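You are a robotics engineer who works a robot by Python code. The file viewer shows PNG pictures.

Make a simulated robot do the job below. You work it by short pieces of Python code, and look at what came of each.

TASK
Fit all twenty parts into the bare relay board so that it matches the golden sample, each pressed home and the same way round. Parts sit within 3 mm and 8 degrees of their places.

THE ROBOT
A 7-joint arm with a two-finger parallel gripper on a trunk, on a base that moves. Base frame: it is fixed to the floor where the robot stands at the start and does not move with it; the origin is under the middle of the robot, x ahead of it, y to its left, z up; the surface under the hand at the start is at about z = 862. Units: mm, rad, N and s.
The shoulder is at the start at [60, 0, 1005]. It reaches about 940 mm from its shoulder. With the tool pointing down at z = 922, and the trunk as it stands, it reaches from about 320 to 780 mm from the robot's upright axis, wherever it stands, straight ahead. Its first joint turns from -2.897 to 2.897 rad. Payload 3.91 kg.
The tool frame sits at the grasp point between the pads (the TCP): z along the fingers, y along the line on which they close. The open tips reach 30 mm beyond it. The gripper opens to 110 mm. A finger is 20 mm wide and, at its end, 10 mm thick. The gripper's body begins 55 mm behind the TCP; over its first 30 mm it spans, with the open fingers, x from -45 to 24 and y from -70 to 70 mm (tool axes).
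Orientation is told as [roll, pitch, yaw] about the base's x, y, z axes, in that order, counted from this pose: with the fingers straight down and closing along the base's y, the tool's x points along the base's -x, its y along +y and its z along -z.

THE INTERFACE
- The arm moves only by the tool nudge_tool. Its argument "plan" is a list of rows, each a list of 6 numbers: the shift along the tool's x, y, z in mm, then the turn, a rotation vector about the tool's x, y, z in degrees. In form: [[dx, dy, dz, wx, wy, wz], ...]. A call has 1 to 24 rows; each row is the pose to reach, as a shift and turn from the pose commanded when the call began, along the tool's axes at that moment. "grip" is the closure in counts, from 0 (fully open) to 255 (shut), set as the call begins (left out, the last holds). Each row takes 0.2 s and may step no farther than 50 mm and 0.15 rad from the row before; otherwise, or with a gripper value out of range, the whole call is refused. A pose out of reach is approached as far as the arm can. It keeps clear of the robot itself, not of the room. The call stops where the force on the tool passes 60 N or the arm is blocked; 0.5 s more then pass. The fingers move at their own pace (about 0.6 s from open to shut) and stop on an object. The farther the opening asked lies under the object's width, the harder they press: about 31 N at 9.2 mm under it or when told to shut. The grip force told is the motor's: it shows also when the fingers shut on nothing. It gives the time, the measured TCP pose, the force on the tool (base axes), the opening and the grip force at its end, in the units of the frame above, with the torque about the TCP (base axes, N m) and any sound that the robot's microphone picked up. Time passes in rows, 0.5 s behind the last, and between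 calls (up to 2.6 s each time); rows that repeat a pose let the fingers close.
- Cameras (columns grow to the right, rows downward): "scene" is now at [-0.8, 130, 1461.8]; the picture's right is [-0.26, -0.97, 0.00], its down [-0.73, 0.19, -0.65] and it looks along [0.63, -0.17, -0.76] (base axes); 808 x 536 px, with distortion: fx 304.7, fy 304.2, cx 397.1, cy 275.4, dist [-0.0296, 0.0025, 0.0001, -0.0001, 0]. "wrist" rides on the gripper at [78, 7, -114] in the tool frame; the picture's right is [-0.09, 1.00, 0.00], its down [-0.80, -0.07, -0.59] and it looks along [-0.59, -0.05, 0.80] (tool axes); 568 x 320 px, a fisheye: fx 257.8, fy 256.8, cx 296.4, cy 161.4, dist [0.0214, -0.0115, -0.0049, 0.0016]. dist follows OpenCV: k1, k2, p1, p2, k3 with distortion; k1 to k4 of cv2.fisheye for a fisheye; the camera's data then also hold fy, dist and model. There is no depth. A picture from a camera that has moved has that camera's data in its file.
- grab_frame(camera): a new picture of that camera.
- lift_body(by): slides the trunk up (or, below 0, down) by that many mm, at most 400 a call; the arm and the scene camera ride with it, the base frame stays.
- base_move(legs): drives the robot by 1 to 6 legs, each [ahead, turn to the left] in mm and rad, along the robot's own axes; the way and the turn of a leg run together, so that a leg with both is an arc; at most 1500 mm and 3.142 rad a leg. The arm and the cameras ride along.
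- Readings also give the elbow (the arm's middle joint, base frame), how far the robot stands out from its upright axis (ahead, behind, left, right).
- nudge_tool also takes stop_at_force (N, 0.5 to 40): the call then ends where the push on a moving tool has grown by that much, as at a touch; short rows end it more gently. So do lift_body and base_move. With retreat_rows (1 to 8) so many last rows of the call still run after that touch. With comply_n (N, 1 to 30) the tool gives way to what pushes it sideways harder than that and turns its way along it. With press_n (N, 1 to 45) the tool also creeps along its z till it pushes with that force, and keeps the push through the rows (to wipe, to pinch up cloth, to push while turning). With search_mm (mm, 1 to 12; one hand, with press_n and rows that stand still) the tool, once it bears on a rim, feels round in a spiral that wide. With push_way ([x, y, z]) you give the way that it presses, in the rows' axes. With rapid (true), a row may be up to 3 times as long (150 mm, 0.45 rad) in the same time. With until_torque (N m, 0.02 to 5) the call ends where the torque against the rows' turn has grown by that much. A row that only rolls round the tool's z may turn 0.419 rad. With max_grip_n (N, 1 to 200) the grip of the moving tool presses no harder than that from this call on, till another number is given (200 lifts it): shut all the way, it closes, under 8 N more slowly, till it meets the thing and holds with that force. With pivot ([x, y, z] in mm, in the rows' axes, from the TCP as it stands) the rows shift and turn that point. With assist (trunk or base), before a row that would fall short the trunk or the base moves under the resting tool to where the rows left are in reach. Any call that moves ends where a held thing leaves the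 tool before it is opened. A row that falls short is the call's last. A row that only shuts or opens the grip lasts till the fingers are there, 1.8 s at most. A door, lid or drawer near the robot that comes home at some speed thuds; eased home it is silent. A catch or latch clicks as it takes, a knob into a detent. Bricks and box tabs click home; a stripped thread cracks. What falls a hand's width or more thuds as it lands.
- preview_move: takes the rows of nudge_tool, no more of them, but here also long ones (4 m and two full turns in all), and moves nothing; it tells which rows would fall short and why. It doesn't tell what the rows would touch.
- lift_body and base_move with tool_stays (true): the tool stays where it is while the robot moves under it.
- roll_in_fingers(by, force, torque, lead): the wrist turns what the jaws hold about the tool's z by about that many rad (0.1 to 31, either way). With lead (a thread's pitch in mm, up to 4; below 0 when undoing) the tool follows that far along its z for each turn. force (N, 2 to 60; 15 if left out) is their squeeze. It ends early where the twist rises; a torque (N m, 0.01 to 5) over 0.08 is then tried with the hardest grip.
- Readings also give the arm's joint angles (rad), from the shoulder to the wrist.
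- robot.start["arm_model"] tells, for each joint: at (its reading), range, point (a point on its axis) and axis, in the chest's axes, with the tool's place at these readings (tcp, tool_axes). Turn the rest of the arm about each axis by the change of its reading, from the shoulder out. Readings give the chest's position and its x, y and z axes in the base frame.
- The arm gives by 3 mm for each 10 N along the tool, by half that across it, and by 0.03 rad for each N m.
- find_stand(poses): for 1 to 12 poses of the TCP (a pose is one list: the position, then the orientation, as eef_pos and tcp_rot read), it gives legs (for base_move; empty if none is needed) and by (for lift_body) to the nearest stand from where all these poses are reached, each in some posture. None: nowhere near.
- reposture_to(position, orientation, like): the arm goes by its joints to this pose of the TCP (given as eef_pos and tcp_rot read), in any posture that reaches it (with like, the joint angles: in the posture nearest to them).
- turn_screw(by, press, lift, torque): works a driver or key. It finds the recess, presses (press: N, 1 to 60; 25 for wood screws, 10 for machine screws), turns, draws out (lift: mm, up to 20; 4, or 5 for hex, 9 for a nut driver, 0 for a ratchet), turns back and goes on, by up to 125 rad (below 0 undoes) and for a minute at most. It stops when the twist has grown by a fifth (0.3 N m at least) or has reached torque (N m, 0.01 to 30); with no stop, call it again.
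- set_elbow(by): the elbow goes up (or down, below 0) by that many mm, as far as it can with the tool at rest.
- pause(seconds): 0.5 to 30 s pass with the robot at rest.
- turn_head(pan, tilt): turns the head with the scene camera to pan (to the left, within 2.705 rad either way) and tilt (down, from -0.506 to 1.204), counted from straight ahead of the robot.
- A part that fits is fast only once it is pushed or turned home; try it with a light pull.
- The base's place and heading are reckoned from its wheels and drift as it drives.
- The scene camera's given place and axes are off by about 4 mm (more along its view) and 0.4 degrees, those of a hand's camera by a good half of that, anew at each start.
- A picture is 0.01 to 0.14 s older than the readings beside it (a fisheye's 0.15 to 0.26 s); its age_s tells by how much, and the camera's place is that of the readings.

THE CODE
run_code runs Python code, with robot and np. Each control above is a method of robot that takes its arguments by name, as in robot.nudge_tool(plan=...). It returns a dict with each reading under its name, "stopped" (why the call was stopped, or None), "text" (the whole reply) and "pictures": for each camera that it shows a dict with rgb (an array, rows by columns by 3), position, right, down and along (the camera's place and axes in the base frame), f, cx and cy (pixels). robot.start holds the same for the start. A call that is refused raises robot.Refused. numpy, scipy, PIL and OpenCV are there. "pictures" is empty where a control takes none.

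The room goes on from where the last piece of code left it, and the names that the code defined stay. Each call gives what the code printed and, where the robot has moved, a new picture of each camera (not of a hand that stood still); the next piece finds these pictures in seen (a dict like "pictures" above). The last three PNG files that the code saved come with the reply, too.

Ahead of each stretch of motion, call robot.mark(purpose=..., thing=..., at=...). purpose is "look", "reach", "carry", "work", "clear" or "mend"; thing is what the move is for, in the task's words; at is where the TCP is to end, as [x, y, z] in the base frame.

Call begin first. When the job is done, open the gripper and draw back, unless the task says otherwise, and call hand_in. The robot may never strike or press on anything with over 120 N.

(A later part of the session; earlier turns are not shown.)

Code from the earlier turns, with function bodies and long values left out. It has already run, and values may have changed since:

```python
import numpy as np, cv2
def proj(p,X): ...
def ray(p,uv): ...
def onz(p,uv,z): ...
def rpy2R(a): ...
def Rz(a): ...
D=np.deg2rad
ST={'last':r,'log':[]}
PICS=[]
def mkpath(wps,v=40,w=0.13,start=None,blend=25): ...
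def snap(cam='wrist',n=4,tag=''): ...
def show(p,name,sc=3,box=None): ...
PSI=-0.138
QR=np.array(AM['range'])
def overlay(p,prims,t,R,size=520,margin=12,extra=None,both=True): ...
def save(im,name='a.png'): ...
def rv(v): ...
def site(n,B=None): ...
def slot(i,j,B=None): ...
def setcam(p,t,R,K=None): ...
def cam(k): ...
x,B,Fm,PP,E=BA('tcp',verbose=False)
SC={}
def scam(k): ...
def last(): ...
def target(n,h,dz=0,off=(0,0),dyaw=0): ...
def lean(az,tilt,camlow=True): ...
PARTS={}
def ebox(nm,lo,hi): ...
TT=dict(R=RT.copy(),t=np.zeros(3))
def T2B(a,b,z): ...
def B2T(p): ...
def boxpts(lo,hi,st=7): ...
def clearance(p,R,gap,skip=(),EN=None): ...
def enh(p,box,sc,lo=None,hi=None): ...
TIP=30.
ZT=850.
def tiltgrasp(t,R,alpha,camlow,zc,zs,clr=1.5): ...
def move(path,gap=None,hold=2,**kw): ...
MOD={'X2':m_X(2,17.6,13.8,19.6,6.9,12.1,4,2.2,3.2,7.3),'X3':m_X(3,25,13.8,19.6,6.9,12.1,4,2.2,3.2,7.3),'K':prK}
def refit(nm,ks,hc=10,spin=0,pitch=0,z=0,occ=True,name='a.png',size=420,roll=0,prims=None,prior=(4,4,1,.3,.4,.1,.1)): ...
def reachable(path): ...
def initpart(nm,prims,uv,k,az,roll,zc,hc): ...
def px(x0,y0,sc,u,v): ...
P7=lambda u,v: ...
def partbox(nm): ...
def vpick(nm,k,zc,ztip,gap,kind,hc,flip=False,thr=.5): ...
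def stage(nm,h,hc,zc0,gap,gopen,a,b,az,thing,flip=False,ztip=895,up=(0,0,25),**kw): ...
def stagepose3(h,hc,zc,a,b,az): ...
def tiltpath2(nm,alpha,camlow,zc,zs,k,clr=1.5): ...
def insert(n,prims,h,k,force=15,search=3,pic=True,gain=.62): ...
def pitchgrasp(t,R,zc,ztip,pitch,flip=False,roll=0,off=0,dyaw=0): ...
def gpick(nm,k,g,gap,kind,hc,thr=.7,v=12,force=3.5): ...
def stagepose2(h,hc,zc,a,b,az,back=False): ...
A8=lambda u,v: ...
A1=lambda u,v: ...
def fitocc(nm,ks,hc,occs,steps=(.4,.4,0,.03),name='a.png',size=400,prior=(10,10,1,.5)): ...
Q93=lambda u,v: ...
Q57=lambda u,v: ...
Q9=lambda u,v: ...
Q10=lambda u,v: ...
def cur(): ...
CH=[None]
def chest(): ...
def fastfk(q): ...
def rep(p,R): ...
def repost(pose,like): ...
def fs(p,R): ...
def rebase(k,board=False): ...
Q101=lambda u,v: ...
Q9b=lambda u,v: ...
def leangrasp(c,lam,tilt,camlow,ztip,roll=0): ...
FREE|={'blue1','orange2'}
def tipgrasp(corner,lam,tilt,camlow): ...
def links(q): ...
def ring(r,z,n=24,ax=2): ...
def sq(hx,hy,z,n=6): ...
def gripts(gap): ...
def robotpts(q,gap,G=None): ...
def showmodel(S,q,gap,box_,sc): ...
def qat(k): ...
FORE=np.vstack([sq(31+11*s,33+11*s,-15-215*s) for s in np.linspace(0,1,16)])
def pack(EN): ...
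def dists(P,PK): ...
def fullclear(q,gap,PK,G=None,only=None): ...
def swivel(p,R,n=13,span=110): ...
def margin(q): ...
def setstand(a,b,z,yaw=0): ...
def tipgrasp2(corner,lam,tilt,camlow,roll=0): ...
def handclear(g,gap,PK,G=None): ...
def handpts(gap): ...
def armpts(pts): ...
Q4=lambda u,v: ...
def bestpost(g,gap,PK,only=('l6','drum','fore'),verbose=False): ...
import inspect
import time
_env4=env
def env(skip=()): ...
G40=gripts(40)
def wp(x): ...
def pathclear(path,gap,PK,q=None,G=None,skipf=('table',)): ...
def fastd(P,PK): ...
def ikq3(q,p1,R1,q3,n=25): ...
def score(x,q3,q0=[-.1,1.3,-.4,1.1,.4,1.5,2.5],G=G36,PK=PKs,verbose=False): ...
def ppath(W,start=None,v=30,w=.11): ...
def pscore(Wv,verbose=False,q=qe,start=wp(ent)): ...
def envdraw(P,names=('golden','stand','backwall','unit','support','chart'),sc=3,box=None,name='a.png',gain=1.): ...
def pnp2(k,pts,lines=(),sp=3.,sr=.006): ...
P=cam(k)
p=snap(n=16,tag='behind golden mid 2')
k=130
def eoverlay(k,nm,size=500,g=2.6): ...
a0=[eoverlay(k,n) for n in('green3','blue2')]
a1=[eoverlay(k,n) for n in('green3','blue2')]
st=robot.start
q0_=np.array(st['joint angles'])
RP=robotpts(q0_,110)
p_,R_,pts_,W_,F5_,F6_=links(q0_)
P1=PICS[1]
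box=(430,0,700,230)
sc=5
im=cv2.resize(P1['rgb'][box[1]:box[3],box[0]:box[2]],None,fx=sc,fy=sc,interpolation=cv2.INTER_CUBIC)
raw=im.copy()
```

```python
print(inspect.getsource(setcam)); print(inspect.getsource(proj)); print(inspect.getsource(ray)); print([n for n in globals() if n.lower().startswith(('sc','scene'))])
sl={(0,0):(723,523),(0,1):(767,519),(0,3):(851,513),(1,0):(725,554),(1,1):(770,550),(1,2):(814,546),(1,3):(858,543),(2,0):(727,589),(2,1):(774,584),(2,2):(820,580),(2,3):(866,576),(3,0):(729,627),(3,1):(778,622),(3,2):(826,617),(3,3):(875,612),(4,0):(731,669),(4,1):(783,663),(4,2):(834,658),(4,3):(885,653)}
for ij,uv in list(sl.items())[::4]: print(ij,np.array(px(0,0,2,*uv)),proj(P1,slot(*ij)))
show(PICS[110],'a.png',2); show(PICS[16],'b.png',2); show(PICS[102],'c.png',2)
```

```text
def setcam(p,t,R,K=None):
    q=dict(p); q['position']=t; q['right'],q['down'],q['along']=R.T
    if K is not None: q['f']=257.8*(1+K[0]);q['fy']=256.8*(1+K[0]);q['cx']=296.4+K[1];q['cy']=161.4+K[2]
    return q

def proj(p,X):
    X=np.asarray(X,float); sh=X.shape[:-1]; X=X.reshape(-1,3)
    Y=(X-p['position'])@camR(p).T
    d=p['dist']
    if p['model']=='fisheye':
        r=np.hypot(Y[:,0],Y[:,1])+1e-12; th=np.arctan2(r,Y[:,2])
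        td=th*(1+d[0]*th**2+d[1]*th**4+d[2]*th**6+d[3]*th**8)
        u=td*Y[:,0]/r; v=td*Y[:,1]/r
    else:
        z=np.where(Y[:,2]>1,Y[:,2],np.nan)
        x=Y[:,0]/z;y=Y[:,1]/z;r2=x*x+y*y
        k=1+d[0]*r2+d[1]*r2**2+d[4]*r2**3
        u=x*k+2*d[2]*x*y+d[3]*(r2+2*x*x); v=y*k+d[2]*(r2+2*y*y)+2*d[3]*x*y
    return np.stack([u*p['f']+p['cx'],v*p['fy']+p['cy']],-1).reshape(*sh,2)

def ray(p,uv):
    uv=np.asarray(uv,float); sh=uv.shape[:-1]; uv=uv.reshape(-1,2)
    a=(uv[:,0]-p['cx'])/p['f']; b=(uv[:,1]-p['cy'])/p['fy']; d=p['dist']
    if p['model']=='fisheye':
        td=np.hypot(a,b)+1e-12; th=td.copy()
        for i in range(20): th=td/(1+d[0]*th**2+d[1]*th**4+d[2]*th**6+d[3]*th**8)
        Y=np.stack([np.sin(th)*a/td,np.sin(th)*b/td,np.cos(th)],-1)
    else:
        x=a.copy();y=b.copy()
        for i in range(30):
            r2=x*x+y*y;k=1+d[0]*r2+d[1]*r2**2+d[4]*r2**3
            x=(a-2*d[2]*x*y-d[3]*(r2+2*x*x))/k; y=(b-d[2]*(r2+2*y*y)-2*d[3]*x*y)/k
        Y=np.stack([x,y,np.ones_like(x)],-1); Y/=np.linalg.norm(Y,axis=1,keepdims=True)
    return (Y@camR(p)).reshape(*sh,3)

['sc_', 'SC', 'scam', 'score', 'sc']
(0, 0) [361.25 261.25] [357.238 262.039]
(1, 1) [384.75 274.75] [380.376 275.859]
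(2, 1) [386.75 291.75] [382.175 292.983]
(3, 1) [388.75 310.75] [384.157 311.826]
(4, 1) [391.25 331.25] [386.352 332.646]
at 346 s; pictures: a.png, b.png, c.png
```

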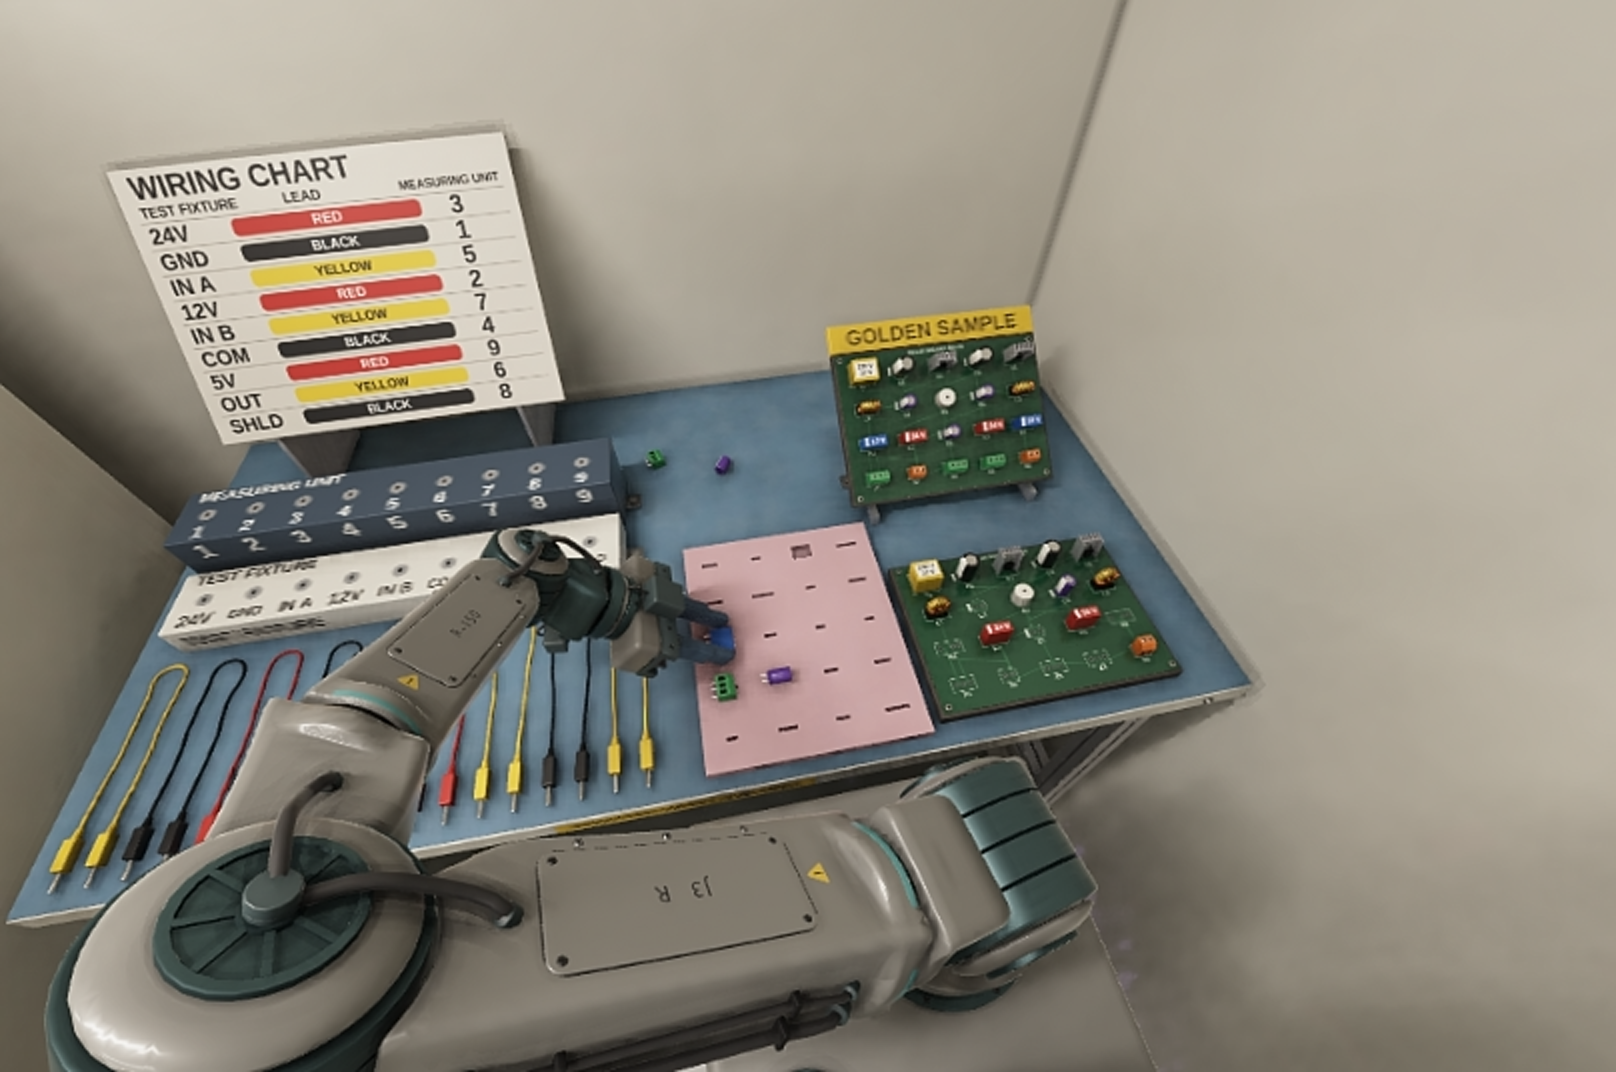

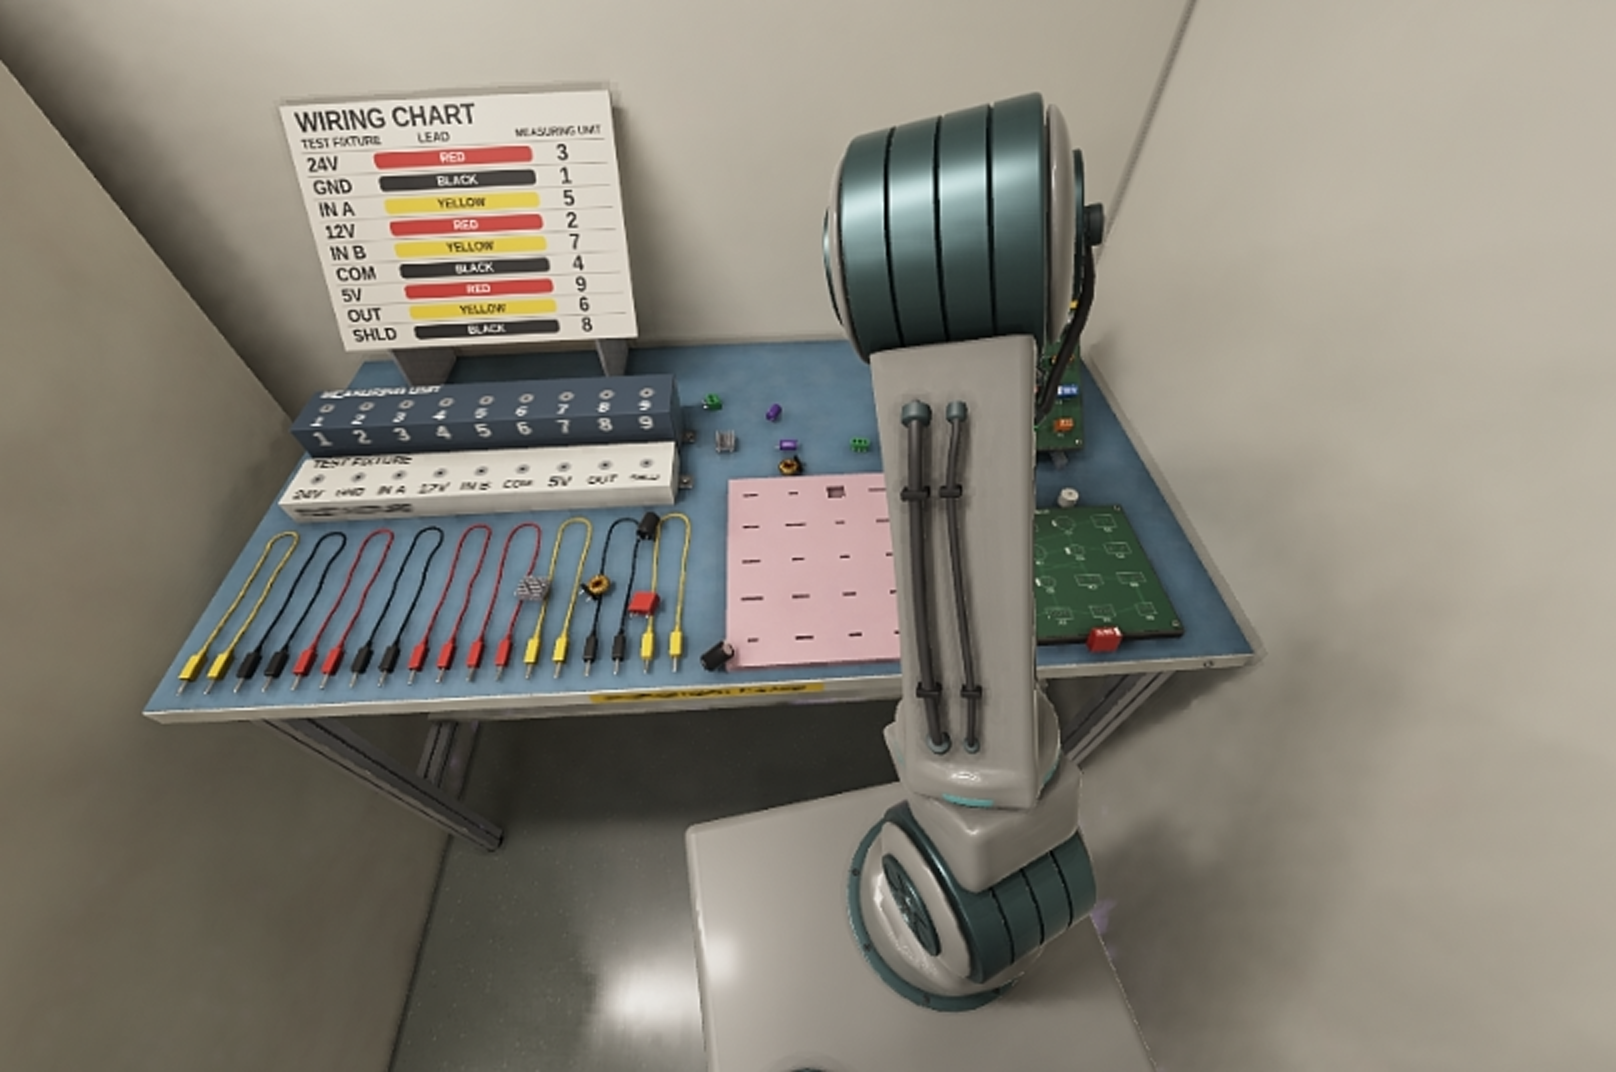

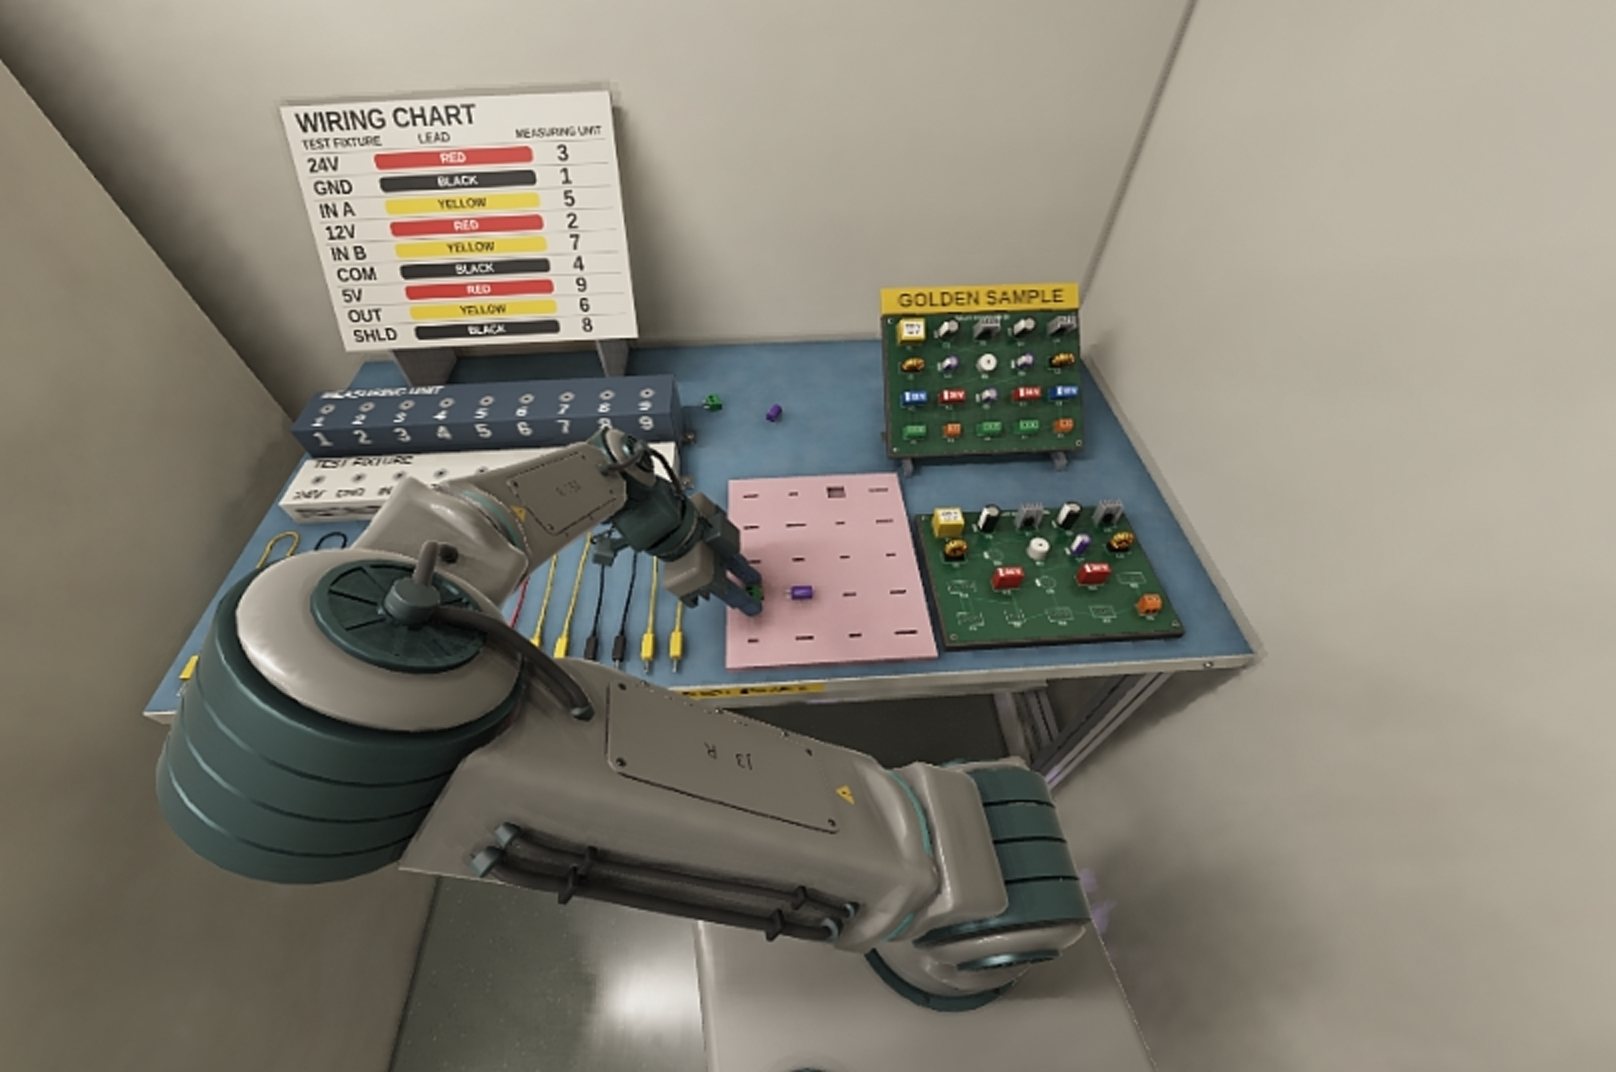

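```python
print(SC)
def logfor(k):
    t=PICS[k]['tcp']; return min((l for l in ST['log'] if 'joint angles' in l),key=lambda l:np.linalg.norm(np.array(l['eef_pos'])-t))
ims=[]
for k in (110,102):
    l=logfor(k); print(k,l['eef_pos'],PICS[k]['tcp'],l['joint angles'])
    CH[0]=(np.array(l['chest position'],float),np.array(l['chest axes']).T); p_,R_,pts_,W_,F5_,F6_=links(np.array(l['joint angles'])); CH[0]=None
    W_=np.array(l['eef_pos'])-rpy2R(l['tcp_rot'])[:,2]*205
    try: P=scam(k)
    except Exception as e: P=scam(PICS[k])
    sy=np.sign((P['position']-W_)@F5_[:,1]); print('cam in F5',(P['position']-W_)@F5_,'tool z in F5',R_[:,2]@F5_)
    Z,X=np.meshgrid(np.arange(-260,70,.25),np.arange(-80,80,.25)); XX=W_+Z[...,None]*F5_[:,2]+X[...,None]*F5_[:,0]+sy*32*F5_[:,1]
    uv=proj(P,XX).astype(np.float32); im=cv2.remap(P['rgb'],uv[...,0],uv[...,1],cv2.INTER_CUBIC)
    for x in (-40,-30,0,30,40): im[int((x+80)*4),::4]=(255,0,0)
    for z in (-200,-150,-100,-50,0): im[::4,int((z+260)*4)]=(255,0,0)
    ims.append(im)
save(np.vstack(ims),'a.png')
```

```text
{1: {'position': array([  -2.13 ,  132.089, 1463.089]), 'right': array([-0.251, -0.968, -0.01 ]), 'down': array([-0.736,  0.197, -0.648]), 'along': array([ 0.629, -0.155, -0.762]), 'f': 304.7, 'cx': 397.1, 'cy': 275.4, 'fy': 304.2, 'dist': array([-0.03 ,  0.003,  0.   , -0.   ,  0.   ]), 'model': 'radial', 'age_s': 0.028, 'rgb': array([[[172, 164, 149],
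        [172, 165, 150],
        [174, 166, 151],
        ...,
        [192, 184, 170],
        [192, 184, 170],
        [192, 184, 170]],

       [[172, 165, 149],
        [173, 166, 151],
        [174, 167, 152],
        ...,
        [192, 184, 170],
        [192, 185, 170],
        [192, 184, 170]],

       [[172, 165, 149],
        [173, 165, 150],
        [174, 167, 152],
        ...,
        [192, 184, 170],
        [192, 184, 170],
        [192, 184, 170]],

       ...,

       [[105,  97,  80],
        [106,  97,  82],
        [106,  97,  81],
        ...,
        [162, 155, 141],
        [163, 156, 142],
        [164, 156, 142]],

       [[106,  98,  81],
        [106,  97,  82],
        [105,  96,  80],
        ...,
        [163, 155, 141],
        [163, 156, 142],
        [163, 156, 141]],

       [[106,  98,  82],
        [106,  97,  82],
        [106,  98,  82],
        ...,
        [162, 154, 140],
        [162, 155, 141],
        [162, 155, 141]]], shape=(536, 808, 3), dtype=uint8), 'tcp': array([ 393.6, -119.2, 1136.6]), 'R': array([[-1.,  0.,  0.],
       [ 0.,  1.,  0.],
       [ 0.,  0., -1.]]), 'gap': 110.0, 'tag': 'start', 'cam': 'scene'}, 'last': array([-1.33 ,  2.089,  1.289,  0.01 ,  0.   ,  0.005])}
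110 [457.6, 118.8, 892.9] [457.86  119.275 892.9  ] [-1.747, 0.984, -1.234, 2.096, 0.26, 1.108, 1.897]
scene 110 16 [-0.851  5.668  3.603] [7.902 0.997 4.503] 0.17662760486368256
cam in F5 [  52.227 -292.801 -498.585] tool z in F5 [ 0.895 -0.     0.446]
102 [402.3, 125.8, 897.7] [402.3 125.8 897.7] [-1.471, 0.834, -1.199, 2.082, 0.323, 1.023, 1.784]
scene 102 16 [-0.642  5.17   3.255] [8.851 2.516 1.128] 0.31085846431838604
cam in F5 [  42.272 -229.654 -535.467] tool z in F5 [0.854 0.    0.521]
at 346 s; pictures: a.png
```

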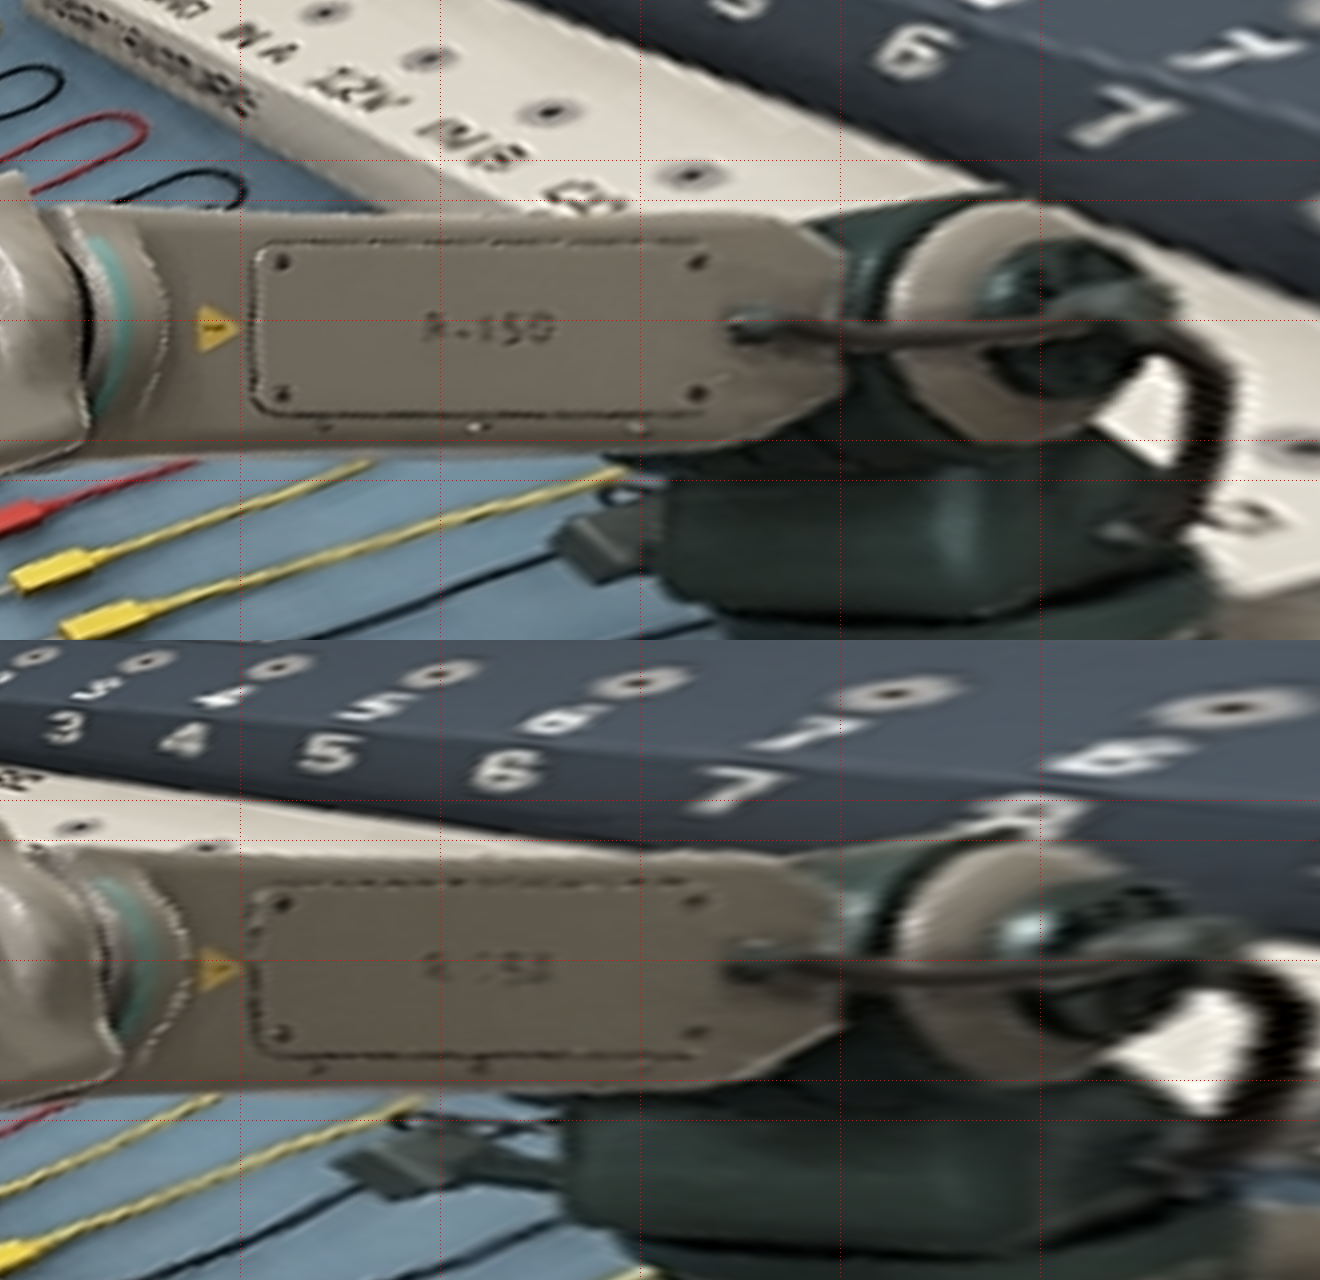

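```python
FORE0=FORE.copy()
FORE=np.vstack([boxpts([-32,-33,-200],[32,33,-15],8),boxpts([-42,-44,-260],[42,44,-200],10)])
def env(skip=()):
    c=B2T(chest()[0]); z=c[2]-1006
    L=[]
    for e in _env4(skip):
        if e[0]=='stand' and e[1][1]>-100:
            h=np.array(e[2],float); cc=np.array(e[1],float); cc[1]=-57.5; h[1]=4
            if cc[0]>740: cc[0]+=1.5; h[0]+=1.5
            e=(e[0],cc,h,e[3])
        L.append(e)
    return L+([] if 'platform' in skip else [ebox('platform',[c[0]-200,c[1]-135,765+z],[c[0]+171,c[1]+208,843+z])])
PKs=pack([e for e in env(('blue2',)) if e[0] in('golden','stand','backwall','gtab','table','gT1','gC1','gU1','gC2','rightwall')])
G34=gripts(34)
def evalg(g,q3,gap=34,G=G34,q0=None,PK=None):
    q=ikq3(q0 if q0 is not None else [.1,1.3,q3,1.0,0,1.6,2.9],*g,q3)
    if q is None: return -50,None,None
    cl=[c for c in fullclear(q,gap,PK or PKs,G) if not(c[1]=='finger' and c[2]=='table')]
    m=np.minimum(q-QR[:,0],QR[:,1]-q)[:6].min()
    return min(min(c[0]+(6 if c[2]=='table' else 0) for c in cl),m*150),cl[:4],q
t0=time.time()
for A in (168,205):
    setstand(A,6.5,1162)
    for lam in (-10,-17,-24,-32):
        best=(-99,)
        for tilt in (50,52,54):
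            for q3 in (-.9,-.6,-.3,0,.3,.6):
                s=evalg(tipgrasp2([683,-96,852],lam,tilt,True),q3)
                if s[0]>best[0]: best=(s[0],tilt,q3,s[1],s[2].round(2))
        print(A,lam,best)
CH[0]=None; print(time.time()-t0)
```

```text
168 -10 (-3.8, 50, -0.9, [(-3.8, 'body', 'stand'), (0.5, 'fore', 'golden'), (1.7, 'finger', 'stand'), (9.3, 'body', 'golden')], array([-0.22,  1.47, -0.9 ,  1.13,  0.7 ,  1.79,  2.64]))
168 -17 (-3.6, 54, -0.6, [(-3.6, 'body', 'stand'), (-2.1, 'fore', 'golden'), (3.9, 'finger', 'stand'), (8.0, 'cam', 'table')], array([-0.04,  1.4 , -0.6 ,  1.04,  0.51,  1.81,  2.87]))
168 -24 (-4.1, 50, 0.3, [(-4.1, 'fore', 'golden'), (0.9, 'body', 'stand'), (3.9, 'body', 'golden'), (4.6, 'finger', 'stand')], array([ 0.43,  1.28,  0.3 ,  1.14, -0.13,  1.61,  3.4 ]))
168 -32 (-4.6, 50, 0.3, [(-4.6, 'fore', 'golden'), (0.0, 'body', 'golden'), (4.8, 'finger', 'stand'), (6.6, 'drum', 'golden')], array([ 0.47,  1.27,  0.3 ,  1.17, -0.05,  1.57,  3.47]))
205 -10 (-3.8, 50, -0.9, [(-3.8, 'body', 'stand'), (1.7, 'finger', 'stand'), (7.8, 'fore', 'golden'), (9.4, 'body', 'golden')], array([-0.28,  1.42, -0.9 ,  1.33,  0.68,  1.69,  2.57]))
205 -17 (-3.5, 54, 0, [(-3.5, 'body', 'stand'), (4.1, 'finger', 'stand'), (7.1, 'fore', 'golden'), (8.0, 'cam', 'table')], array([0.26, 1.23, 0.  , 1.25, 0.03, 1.6 , 3.17]))
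205 -24 (1.4, 52, -0.3, [(1.4, 'fore', 'golden'), (2.1, 'body', 'stand'), (4.8, 'finger', 'stand'), (7.9, 'body', 'golden')], array([ 0.11,  1.23, -0.3 ,  1.3 ,  0.33,  1.58,  3.04]))
205 -32 (-4.6, 50, 0, [(-4.6, 'fore', 'golden'), (0.0, 'body', 'golden'), (3.4, 'drum', 'golden'), (4.8, 'finger', 'stand')], array([0.33, 1.17, 0.  , 1.35, 0.17, 1.48, 3.27]))
1.4155118465423584
at 346 s; pictures: none, as the robot has not moved
```

```python
def onefinger(pt,lam,tilt,gap,roll=0):
    """the left (+b) finger's lowest tip edge at pt (table terms)"""
    Rg=rv(Rz(PSI+D(lam))[:,0]*D(roll))@lean(D(lam),D(tilt),True); s=np.sign((TT['R'].T@Rg[:,1])[1])
    return T2B(*pt)-Rg@[10,s*(gap/2+5),TIP],Rg
t0=time.time(); GG={g:gripts(g) for g in(40,60,80)}
for A in (168,200):
    setstand(A,6.5,1162)
    for gap in (40,60,80):
        res=[]
        for lam in (5,-2,-9,-16):
            for tilt in (50,53,56):
                for q3 in (-.9,-.6,-.3,0):
                    s=evalg(onefinger([684,-92,863.8],lam,tilt,gap),q3,gap,GG[gap])
                    if s[2] is not None and s[2][6]<2.95: res.append((s[0],lam,tilt,q3,s[1],s[2].round(2)))
        res.sort(key=lambda r:-r[0])
        for r_ in res[:2]: print(A,gap,r_)
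CH[0]=None; print(time.time()-t0)
```

```text
168 40 (7.9, -9, 56, -0.3, [(7.9, 'body', 'stand'), (8.1, 'body', 'golden'), (9.5, 'fore', 'golden'), (14.2, 'cam', 'table')], array([ 0.09,  1.35, -0.3 ,  1.01,  0.16,  1.79,  2.93]))
168 40 (7.6, -9, 56, -0.6, [(7.6, 'fore', 'golden'), (7.9, 'body', 'stand'), (8.2, 'body', 'golden'), (14.1, 'cam', 'table')], array([-0.04,  1.41, -0.6 ,  1.01,  0.39,  1.83,  2.78]))
168 60 (11.3, -2, 56, -0.3, [(11.3, 'body', 'stand'), (11.7, 'body', 'golden'), (12.7, 'fore', 'golden'), (14.1, 'cam', 'table')], array([ 0.07,  1.35, -0.3 ,  0.99,  0.08,  1.78,  2.86]))
168 60 (7.8, -2, 56, -0.6, [(7.8, 'fore', 'golden'), (11.3, 'body', 'stand'), (11.8, 'body', 'golden'), (14.1, 'cam', 'table')], array([-0.06,  1.41, -0.6 ,  0.99,  0.31,  1.81,  2.7 ]))
168 80 (11.5, -2, 56, -0.3, [(11.5, 'body', 'golden'), (12.0, 'fore', 'golden'), (14.1, 'cam', 'table'), (17.3, 'drum', 'backwall')], array([ 0.09,  1.36, -0.3 ,  0.98,  0.07,  1.78,  2.85]))
168 80 (10.7, 5, 56, -0.3, [(10.7, 'body', 'stand'), (11.9, 'fore', 'golden'), (12.1, 'finger', 'stand'), (14.1, 'cam', 'table')], array([ 0.05,  1.36, -0.3 ,  0.98, -0.  ,  1.76,  2.78]))
200 40 (7.9, -9, 56, -0.9, [(7.9, 'body', 'stand'), (8.1, 'body', 'golden'), (8.9, 'fore', 'golden'), (14.2, 'cam', 'table')], array([-0.21,  1.46, -0.9 ,  1.2 ,  0.61,  1.82,  2.56]))
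200 40 (7.9, -9, 56, -0.6, [(7.9, 'body', 'stand'), (8.2, 'body', 'golden'), (14.1, 'cam', 'table'), (16.9, 'drum', 'backwall')], array([-0.07,  1.34, -0.6 ,  1.2 ,  0.37,  1.73,  2.74]))
200 60 (11.3, -2, 56, -0.6, [(11.3, 'body', 'stand'), (11.8, 'body', 'golden'), (14.1, 'cam', 'table'), (14.2, 'drum', 'backwall')], array([-0.09,  1.35, -0.6 ,  1.19,  0.3 ,  1.7 ,  2.67]))
200 60 (11.3, -2, 56, -0.3, [(11.3, 'body', 'stand'), (11.7, 'body', 'golden'), (14.1, 'cam', 'table'), (17.0, 'drum', 'backwall')], array([ 0.06,  1.27, -0.3 ,  1.19,  0.07,  1.66,  2.85]))
200 80 (11.5, -2, 56, -0.6, [(11.5, 'body', 'golden'), (14.1, 'cam', 'table'), (14.4, 'drum', 'backwall'), (18.5, 'finger', 'stand')], array([-0.08,  1.35, -0.6 ,  1.18,  0.29,  1.7 ,  2.66]))
200 80 (11.5, -2, 56, -0.3, [(11.5, 'body', 'golden'), (14.1, 'cam', 'table'), (17.2, 'drum', 'backwall'), (18.5, 'finger', 'stand')], array([ 0.08,  1.28, -0.3 ,  1.18,  0.05,  1.67,  2.84]))
2.6963114738464355
at 346 s; pictures: none, as the robot has not moved
```

```python
Q=PARTS['blue2']; print(B2T(site('K1')),B2T(site('K4')))
for alpha in (39,43):
  for zc in (20,16,12):
    g=tiltgrasp(Q['t'],Q['R'],alpha,True,zc,ZT,1.5); h=(g[1].T@(Q['t']-g[0]),g[1].T@Q['R'])
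    print(alpha,zc,'corner',B2T(g[0]+g[1]@[10,0,TIP]).round(1))
    for n in('K1','K4'): print('    ',n,[c for c in clearance(*target(n,h,0),28) if c[2]!='table'][:4])
    gg=tipgrasp2(B2T(g[0]+g[1]@[10,0,TIP]),-8,alpha,True); print('   pick',evalg(gg,-.4,40,G40))
```

```text
[380.802 -81.44  866.565] [ 379.671 -289.457  866.565]
39 20 corner [ 731.6 -144.8  851.5]
     K1 [(0.8, 'finger', 'L1'), (4.5, 'finger', 'board'), (6.7, 'body', 'T1'), (13.5, 'finger', 'K2')]
     K4 [(0.7, 'body', 'U2'), (0.8, 'finger', 'L2'), (4.5, 'finger', 'board'), (13.1, 'finger', 'C4')]
   pick (13.9, [(13.9, 'drum', 'backwall'), (18.7, 'l6', 'golden'), (19.9, 'wrist', 'golden'), (20.3, 'body', 'golden')], array([ 0.079,  1.301, -0.4  ,  1.013,  0.267,  1.56 ,  2.854]))
39 16 corner [ 727.8 -143.6  851.5]
     K1 [(0.5, 'finger', 'board'), (0.8, 'finger', 'L1'), (2.7, 'body', 'T1'), (11.6, 'body', 'C1')]
     K4 [(-3.1, 'body', 'U2'), (0.5, 'finger', 'board'), (0.8, 'finger', 'L2'), (11.6, 'body', 'C2')]
   pick (15.2, [(15.2, 'l6', 'golden'), (17.1, 'wrist', 'golden'), (17.7, 'drum', 'backwall'), (17.9, 'body', 'golden')], array([ 0.074,  1.29 , -0.4  ,  1.04 ,  0.267,  1.545,  2.851]))
39 12 corner [ 724.  -142.5  851.5]
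     K1 [(-3.5, 'finger', 'board'), (-1.3, 'body', 'T1'), (0.8, 'finger', 'L1'), (7.6, 'body', 'C1')]
     K4 [(-3.5, 'finger', 'board'), (-3.1, 'body', 'U2'), (0.8, 'finger', 'L2'), (7.6, 'body', 'C2')]
   pick (12.1, [(12.1, 'l6', 'golden'), (14.7, 'wrist', 'golden'), (15.4, 'body', 'golden'), (21.4, 'drum', 'backwall')], array([ 0.07 ,  1.279, -0.4  ,  1.066,  0.266,  1.53 ,  2.849]))
43 20 corner [ 731.6 -144.8  851.5]
     K1 [(1.7, 'finger', 'L1'), (5.4, 'finger', 'board'), (13.5, 'finger', 'K2'), (13.7, 'body', 'T1')]
     K4 [(1.7, 'finger', 'L2'), (5.4, 'finger', 'board'), (7.7, 'body', 'U2'), (13.5, 'finger', 'K3')]
   pick (1.7, [(1.7, 'drum', 'backwall'), (18.1, 'cam', 'backwall'), (27.8, 'body', 'golden'), (28.5, 'fore', 'backwall')], array([ 0.095,  1.36 , -0.4  ,  0.906,  0.258,  1.671,  2.868]))
43 16 corner [ 727.8 -143.6  851.5]
     K1 [(0.9, 'finger', 'L1'), (1.4, 'finger', 'board'), (9.7, 'body', 'T1'), (11.8, 'finger', 'K2')]
     K4 [(0.9, 'finger', 'L2'), (1.4, 'finger', 'board'), (3.7, 'body', 'U2'), (11.8, 'finger', 'K3')]
   pick (5.5, [(5.5, 'drum', 'backwall'), (22.0, 'cam', 'backwall'), (25.4, 'body', 'golden'), (27.9, 'l6', 'golden')], array([ 0.089,  1.348, -0.4  ,  0.937,  0.257,  1.654,  2.864]))
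43 12 corner [ 724.  -142.5  851.5]
     K1 [(-2.6, 'finger', 'board'), (0.8, 'finger', 'L1'), (5.7, 'body', 'T1'), (9.6, 'finger', 'K2')]
     K4 [(-2.6, 'finger', 'board'), (-0.3, 'body', 'U2'), (0.8, 'finger', 'L2'), (9.6, 'finger', 'K3')]
   pick (9.2, [(9.2, 'drum', 'backwall'), (22.9, 'body', 'golden'), (24.6, 'l6', 'golden'), (25.7, 'wrist', 'golden')], array([ 0.084,  1.336, -0.4  ,  0.966,  0.257,  1.638,  2.861]))
at 346 s; pictures: none, as the robot has not moved
```

```python
FREE.add('green3')
names_=('golden','stand','backwall','gtab','table','gT1','gC1','gU1','gC2','rightwall')
PKb=pack([e for e in env() if e[0] in names_+('blue2','green3')]); print(PKb[0])
def optpath(Wv,end,gap,PK,q=None,start=None,steps=([4,8,3,6,3],[2,5,2,4,1.5],[1,3,1,3,1]),fixlast=0,v=30,w=.11,cols=(0,4,1,3,2),held=None):
    G=gripts(gap); Wv=np.array(Wv,float)
    if held is not None: G['held']=held
    def sc(V,verbose=False):
        path=mkpath([wp(x) for x in V]+list(end),v=v,w=w,start=start); pc=pathclear(path,gap,PK,q=q,G=G)
        d=np.array([min(c[0][0]+(5 if c[0][2] in('blue2','green3','table') else 0),c[1]*150) for c in pc])
        if verbose:
            for (p,R),c in zip(path,pc): print(B2T(p+R@[10,0,TIP]).round(),'tilt %.0f'%np.rad2deg(np.arccos(-R[2,2])),c[0],'%.2f'%c[1],c[2].round(2))
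        return -3*np.log(np.exp(-d/3).mean())
    best=sc(Wv)
    for stp in steps:
        for i in range(len(Wv)-fixlast):
            for j in cols:
                for s in (1,-1):
                    ok=False
                    for n in range(6):
                        V=Wv.copy(); V[i,j]+=s*stp[j]
                        if V[i,2]<858: break
                        x=sc(V)
                        if x>best+.03: best=x; Wv=V; ok=True
                        else: break
                    if ok: break
    print(Wv.tolist()); sc(Wv,True); return Wv
W2=optpath([[764,-182,866,38,37.5],[750,-168,868,18,36],[742,-147,863,-5,38]],[],40,PKb,fixlast=1)
```

```text
['table', 'rightwall', 'gT1', 'gC1', 'gU1', 'gC2', 'green3', 'blue2', 'golden', 'backwall', 'stand', 'stand', 'stand', 'stand', 'stand', 'stand', 'stand', 'stand', 'gtab']
[[764.0, -187.0, 866.0, 38.0, 37.5], [750.0, -176.0, 868.0, 18.0, 36.0], [742.0, -147.0, 863.0, -5.0, 38.0]]
[ 801. -183.  864.] tilt 35 (16.5, 'cam', 'backwall') 0.83 [-0.06  1.21 -0.37  1.15 -0.23  1.11  2.17]
[ 789. -184.  864.] tilt 36 (14.7, 'cam', 'backwall') 0.77 [-0.05  1.22 -0.38  1.13 -0.19  1.17  2.23]
[ 777. -186.  865.] tilt 37 (14.1, 'cam', 'backwall') 0.72 [-0.04  1.22 -0.38  1.12 -0.16  1.22  2.28]
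[ 765. -187.  866.] tilt 37 (14.8, 'finger', 'blue2') 0.67 [-0.02  1.23 -0.39  1.12 -0.12  1.27  2.34]
[ 760. -184.  867.] tilt 37 (11.4, 'finger', 'blue2') 0.61 [-0.01  1.23 -0.39  1.1  -0.08  1.32  2.39]
[ 756. -181.  867.] tilt 37 (9.5, 'finger', 'blue2') 0.55 [ 0.01  1.24 -0.39  1.08 -0.03  1.36  2.45]
[ 752. -178.  868.] tilt 36 (8.2, 'finger', 'blue2') 0.49 [ 0.03  1.24 -0.38  1.07  0.01  1.4   2.52]
[ 749. -172.  867.] tilt 36 (6.5, 'finger', 'blue2') 0.42 [ 0.04  1.25 -0.38  1.05  0.06  1.44  2.58]
[ 747. -165.  866.] tilt 37 (4.6, 'finger', 'blue2') 0.35 [ 0.06  1.26 -0.38  1.02  0.1   1.49  2.66]
[ 745. -157.  865.] tilt 37 (4.3, 'finger', 'blue2') 0.27 [ 0.07  1.28 -0.38  1.    0.15  1.53  2.73]
[ 743. -150.  864.] tilt 38 (4.1, 'finger', 'blue2') 0.19 [ 0.08  1.28 -0.37  0.99  0.2   1.56  2.81]
[ 742. -147.  863.] tilt 38 (6.3, 'finger', 'blue2') 0.16 [ 0.09  1.29 -0.37  0.99  0.22  1.57  2.84]
at 346 s; pictures: none, as the robot has not moved
```

```python
W2=[[764,-187,866,38,37.5],[749,-174,870,17,36],[741,-147,866,-6,38]]
path=mkpath([wp(x) for x in W2],v=20,w=.085)
pc=pathclear(path,40,PKb); print(sorted(c[0] for c in pc if c[0][2]!='blue2')[:3],min(c[1] for c in pc), min(c[0] for c in pc))
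if reachable(path):
    r=move(path)
    p=snap(n=12,tag='blue2 pre'); k=last(); envdraw(cam(k),gain=1.5,name='b.png')
    print(fullclear(np.array(r['joint angles']),40,PKs)[:5])
    refit('blue2',[k],hc=12,name=None); refit('green3',[k],hc=10,name=None)
    save(np.vstack([eoverlay(k,n) for n in('blue2','green3')]),'a.png')
```

```text
[(9.4, 'cam', 'backwall'), (10.3, 'cam', 'backwall'), (14.1, 'cam', 'backwall')] 0.15454773419291667 (5.6, 'finger', 'blue2')
t 349.2 pos [723.2, -249.6, 896.0] rot [-0.002, -0.666, 2.899] F [-0.32, -0.04, 0.0] T [-0.02, -0.04, -0.02] gap 39.6 gf 0.1 stop None
   q [0.094, 1.274, -0.36, 0.991, 0.213, 1.574, 2.854] elbow [587.3, -121.0, 1239.8]
   >> joints allow a turn about the tool's z of: [0.349, -6.283]
pic 131 wrist blue2 pre
[(7.8, 'drum', 'backwall'), (12.7, 'body', 'golden'), (14.2, 'cam', 'backwall'), (15.2, 'wrist', 'golden'), (17.9, 'finger', 'table')]
Traceback (most recent call last):
  File "code56", line 12, in refit
    x=fit(fn,np.zeros(7),pics,[.3,.3,z,.02,spin,pitch,roll],prior=prior,occ=oc if occ else None,verbose=False,iters=20)
  File "code15", line 82, in fit
    for V in Vs: V.occ=occ(V)
                       ~~~^^^
  File "code56", line 11, in oc
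    ID,_,dep=cast(m_fing(V.p['gap']),HE['t'],V.d@Rt); return ID,dep
                  ~~~~~~^^^^^^^^^^^^
  File "code28", line 11, in m_fing
    out.append(box([g[1],g[4]+s*(y0+g[5]/2),g[0]-42],[g[2],g[5],84],30+(s>0)))
               ~~~^^^^^^^^^^^^^^^^^^^^^^^^^^^^^^^^^^^^^^^^^^^^^^^^^^^^^^^^^^^
TypeError: 'tuple' object is not callable
at 349 s; pictures: scene, wrist, b.png
```

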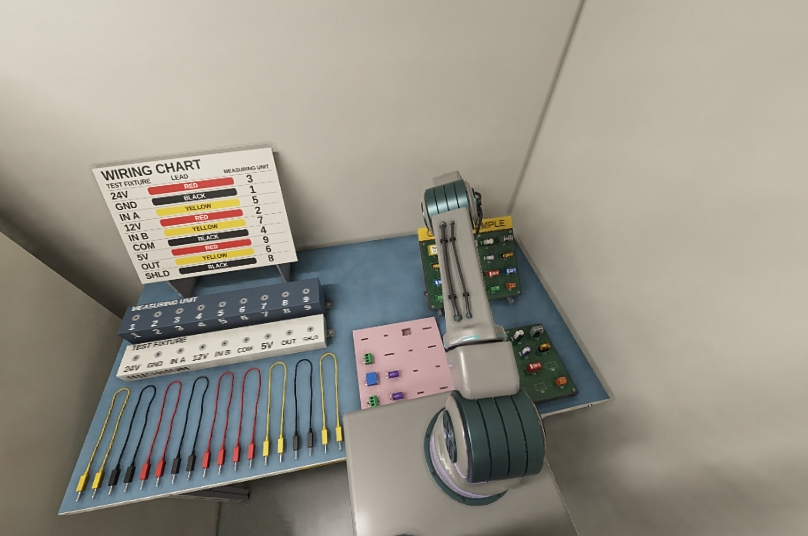

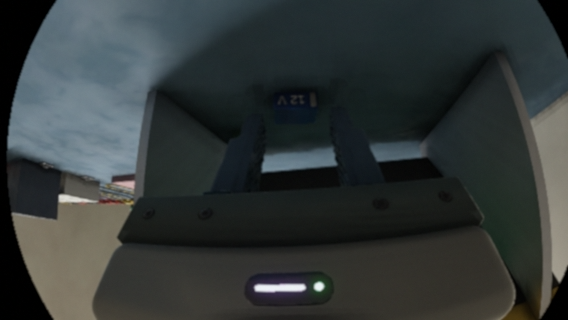

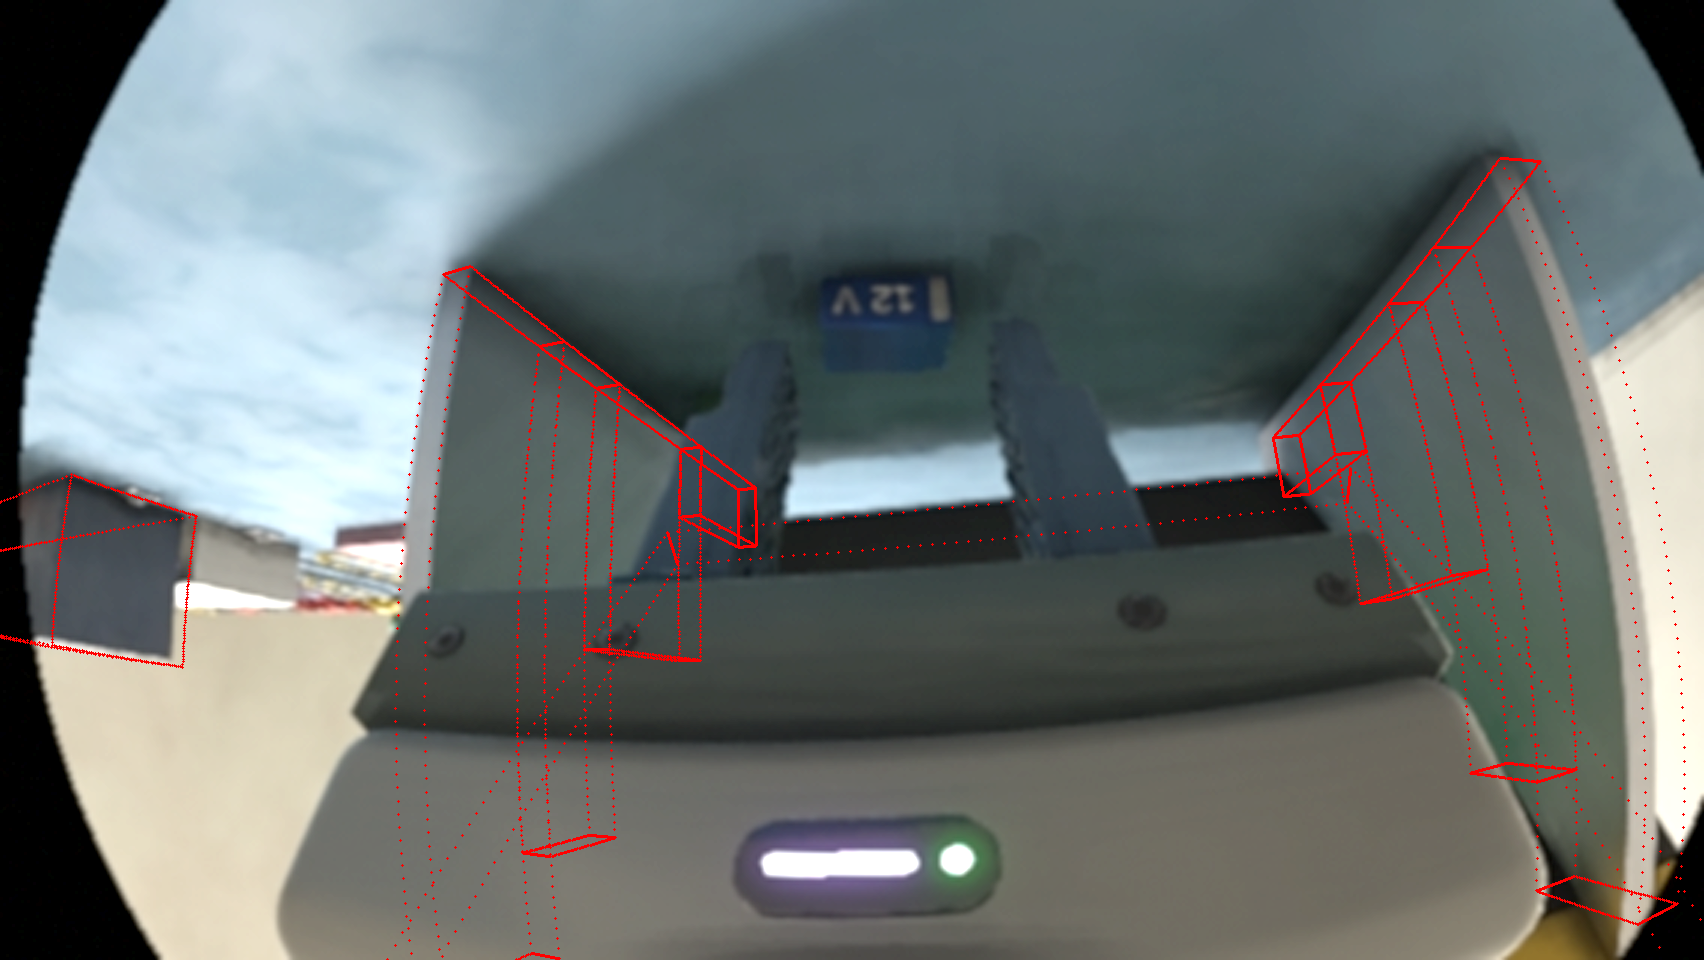

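```python
import linecache,ast,re
srcs={n:''.join(v[2]) for n,v in linecache.cache.items() if n.startswith('code') and len(v)==4}
defs={}
for n in sorted(srcs,key=lambda s:int(s[4:])):
    try: tree=ast.parse(srcs[n])
    except Exception: continue
    for nd in tree.body:
        if isinstance(nd,ast.FunctionDef): defs[nd.name]=ast.get_source_segment(srcs[n],nd)
bad=[n for n in defs if not callable(globals().get(n))]; print(len(srcs),bad)
print(defs['box']); exec(defs['box'])
# globals that helpers read
import types,dis
used=set()
def walk(c):
    for i in dis.get_instructions(c):
        if i.opname=='LOAD_GLOBAL': used.add(i.argval)
    for x in c.co_consts:
        if isinstance(x,types.CodeType): walk(x)
for n,f in list(globals().items()):
    if isinstance(f,types.FunctionType) and f.__code__.co_filename.startswith(('code','<')): walk(f.__code__)
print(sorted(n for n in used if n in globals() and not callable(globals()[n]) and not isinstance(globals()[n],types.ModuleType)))
```

```text
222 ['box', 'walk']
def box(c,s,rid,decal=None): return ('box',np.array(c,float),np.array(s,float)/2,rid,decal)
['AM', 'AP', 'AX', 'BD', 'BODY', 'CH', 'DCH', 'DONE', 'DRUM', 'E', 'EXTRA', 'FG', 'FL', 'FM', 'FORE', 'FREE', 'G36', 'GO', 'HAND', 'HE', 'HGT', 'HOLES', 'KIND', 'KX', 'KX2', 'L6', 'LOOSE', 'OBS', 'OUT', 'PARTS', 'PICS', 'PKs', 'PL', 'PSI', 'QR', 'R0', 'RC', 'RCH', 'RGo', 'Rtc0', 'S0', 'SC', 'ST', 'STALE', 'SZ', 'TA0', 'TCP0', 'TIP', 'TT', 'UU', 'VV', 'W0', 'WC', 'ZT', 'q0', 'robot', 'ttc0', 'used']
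at 349 s; pictures: none, as the robot has not moved
```

```python
k=131
refit('blue2',[k],hc=12,name=None); a_=eoverlay(k,'blue2')
import copy; keep=copy.deepcopy(PARTS['blue2'])
refit('blue2',[k],hc=12,z=.3,name=None,prior=(6,6,3,.3,.4,.1,.1)); b_=eoverlay(k,'blue2')
save(np.vstack([a_,b_]),'a.png'); print(B2T(PICS[k]['tcp']+PICS[k]['R']@[10,0,TIP]))
P=cam(k)
for nm,uv in[('l out',(446,272)),('l in',(470,264)),('r in',(1490,157))]: print(nm,B2T(onz(P,np.array(px(0,0,3,*uv)),850)).round(1))
```

```text
blue2 moved [3.377 0.232 0.   ] az -8.0 spin 0.0 pitch 0.0 roll 0.0 sd [1.2 0.  0.  0. ] cost 16 | c [ 727.3 -141.8  856.3] az -24.7 y axis up 0.0 back up
blue2 moved [-3.553  1.011 -2.215] az -2.0 spin 0.0 pitch 0.0 roll 0.0 sd [1.1 0.  0.  0. ] cost 14 | c [ 723.6 -141.3  854.1] az -26.8 y axis up 0.0 back up
[ 741.969 -146.237  866.233]
l out [770.4 -54.8 850. ]
l in [770.7 -62.  850. ]
r in [ 767.1 -275.3  850. ]
at 349 s; pictures: a.png
```

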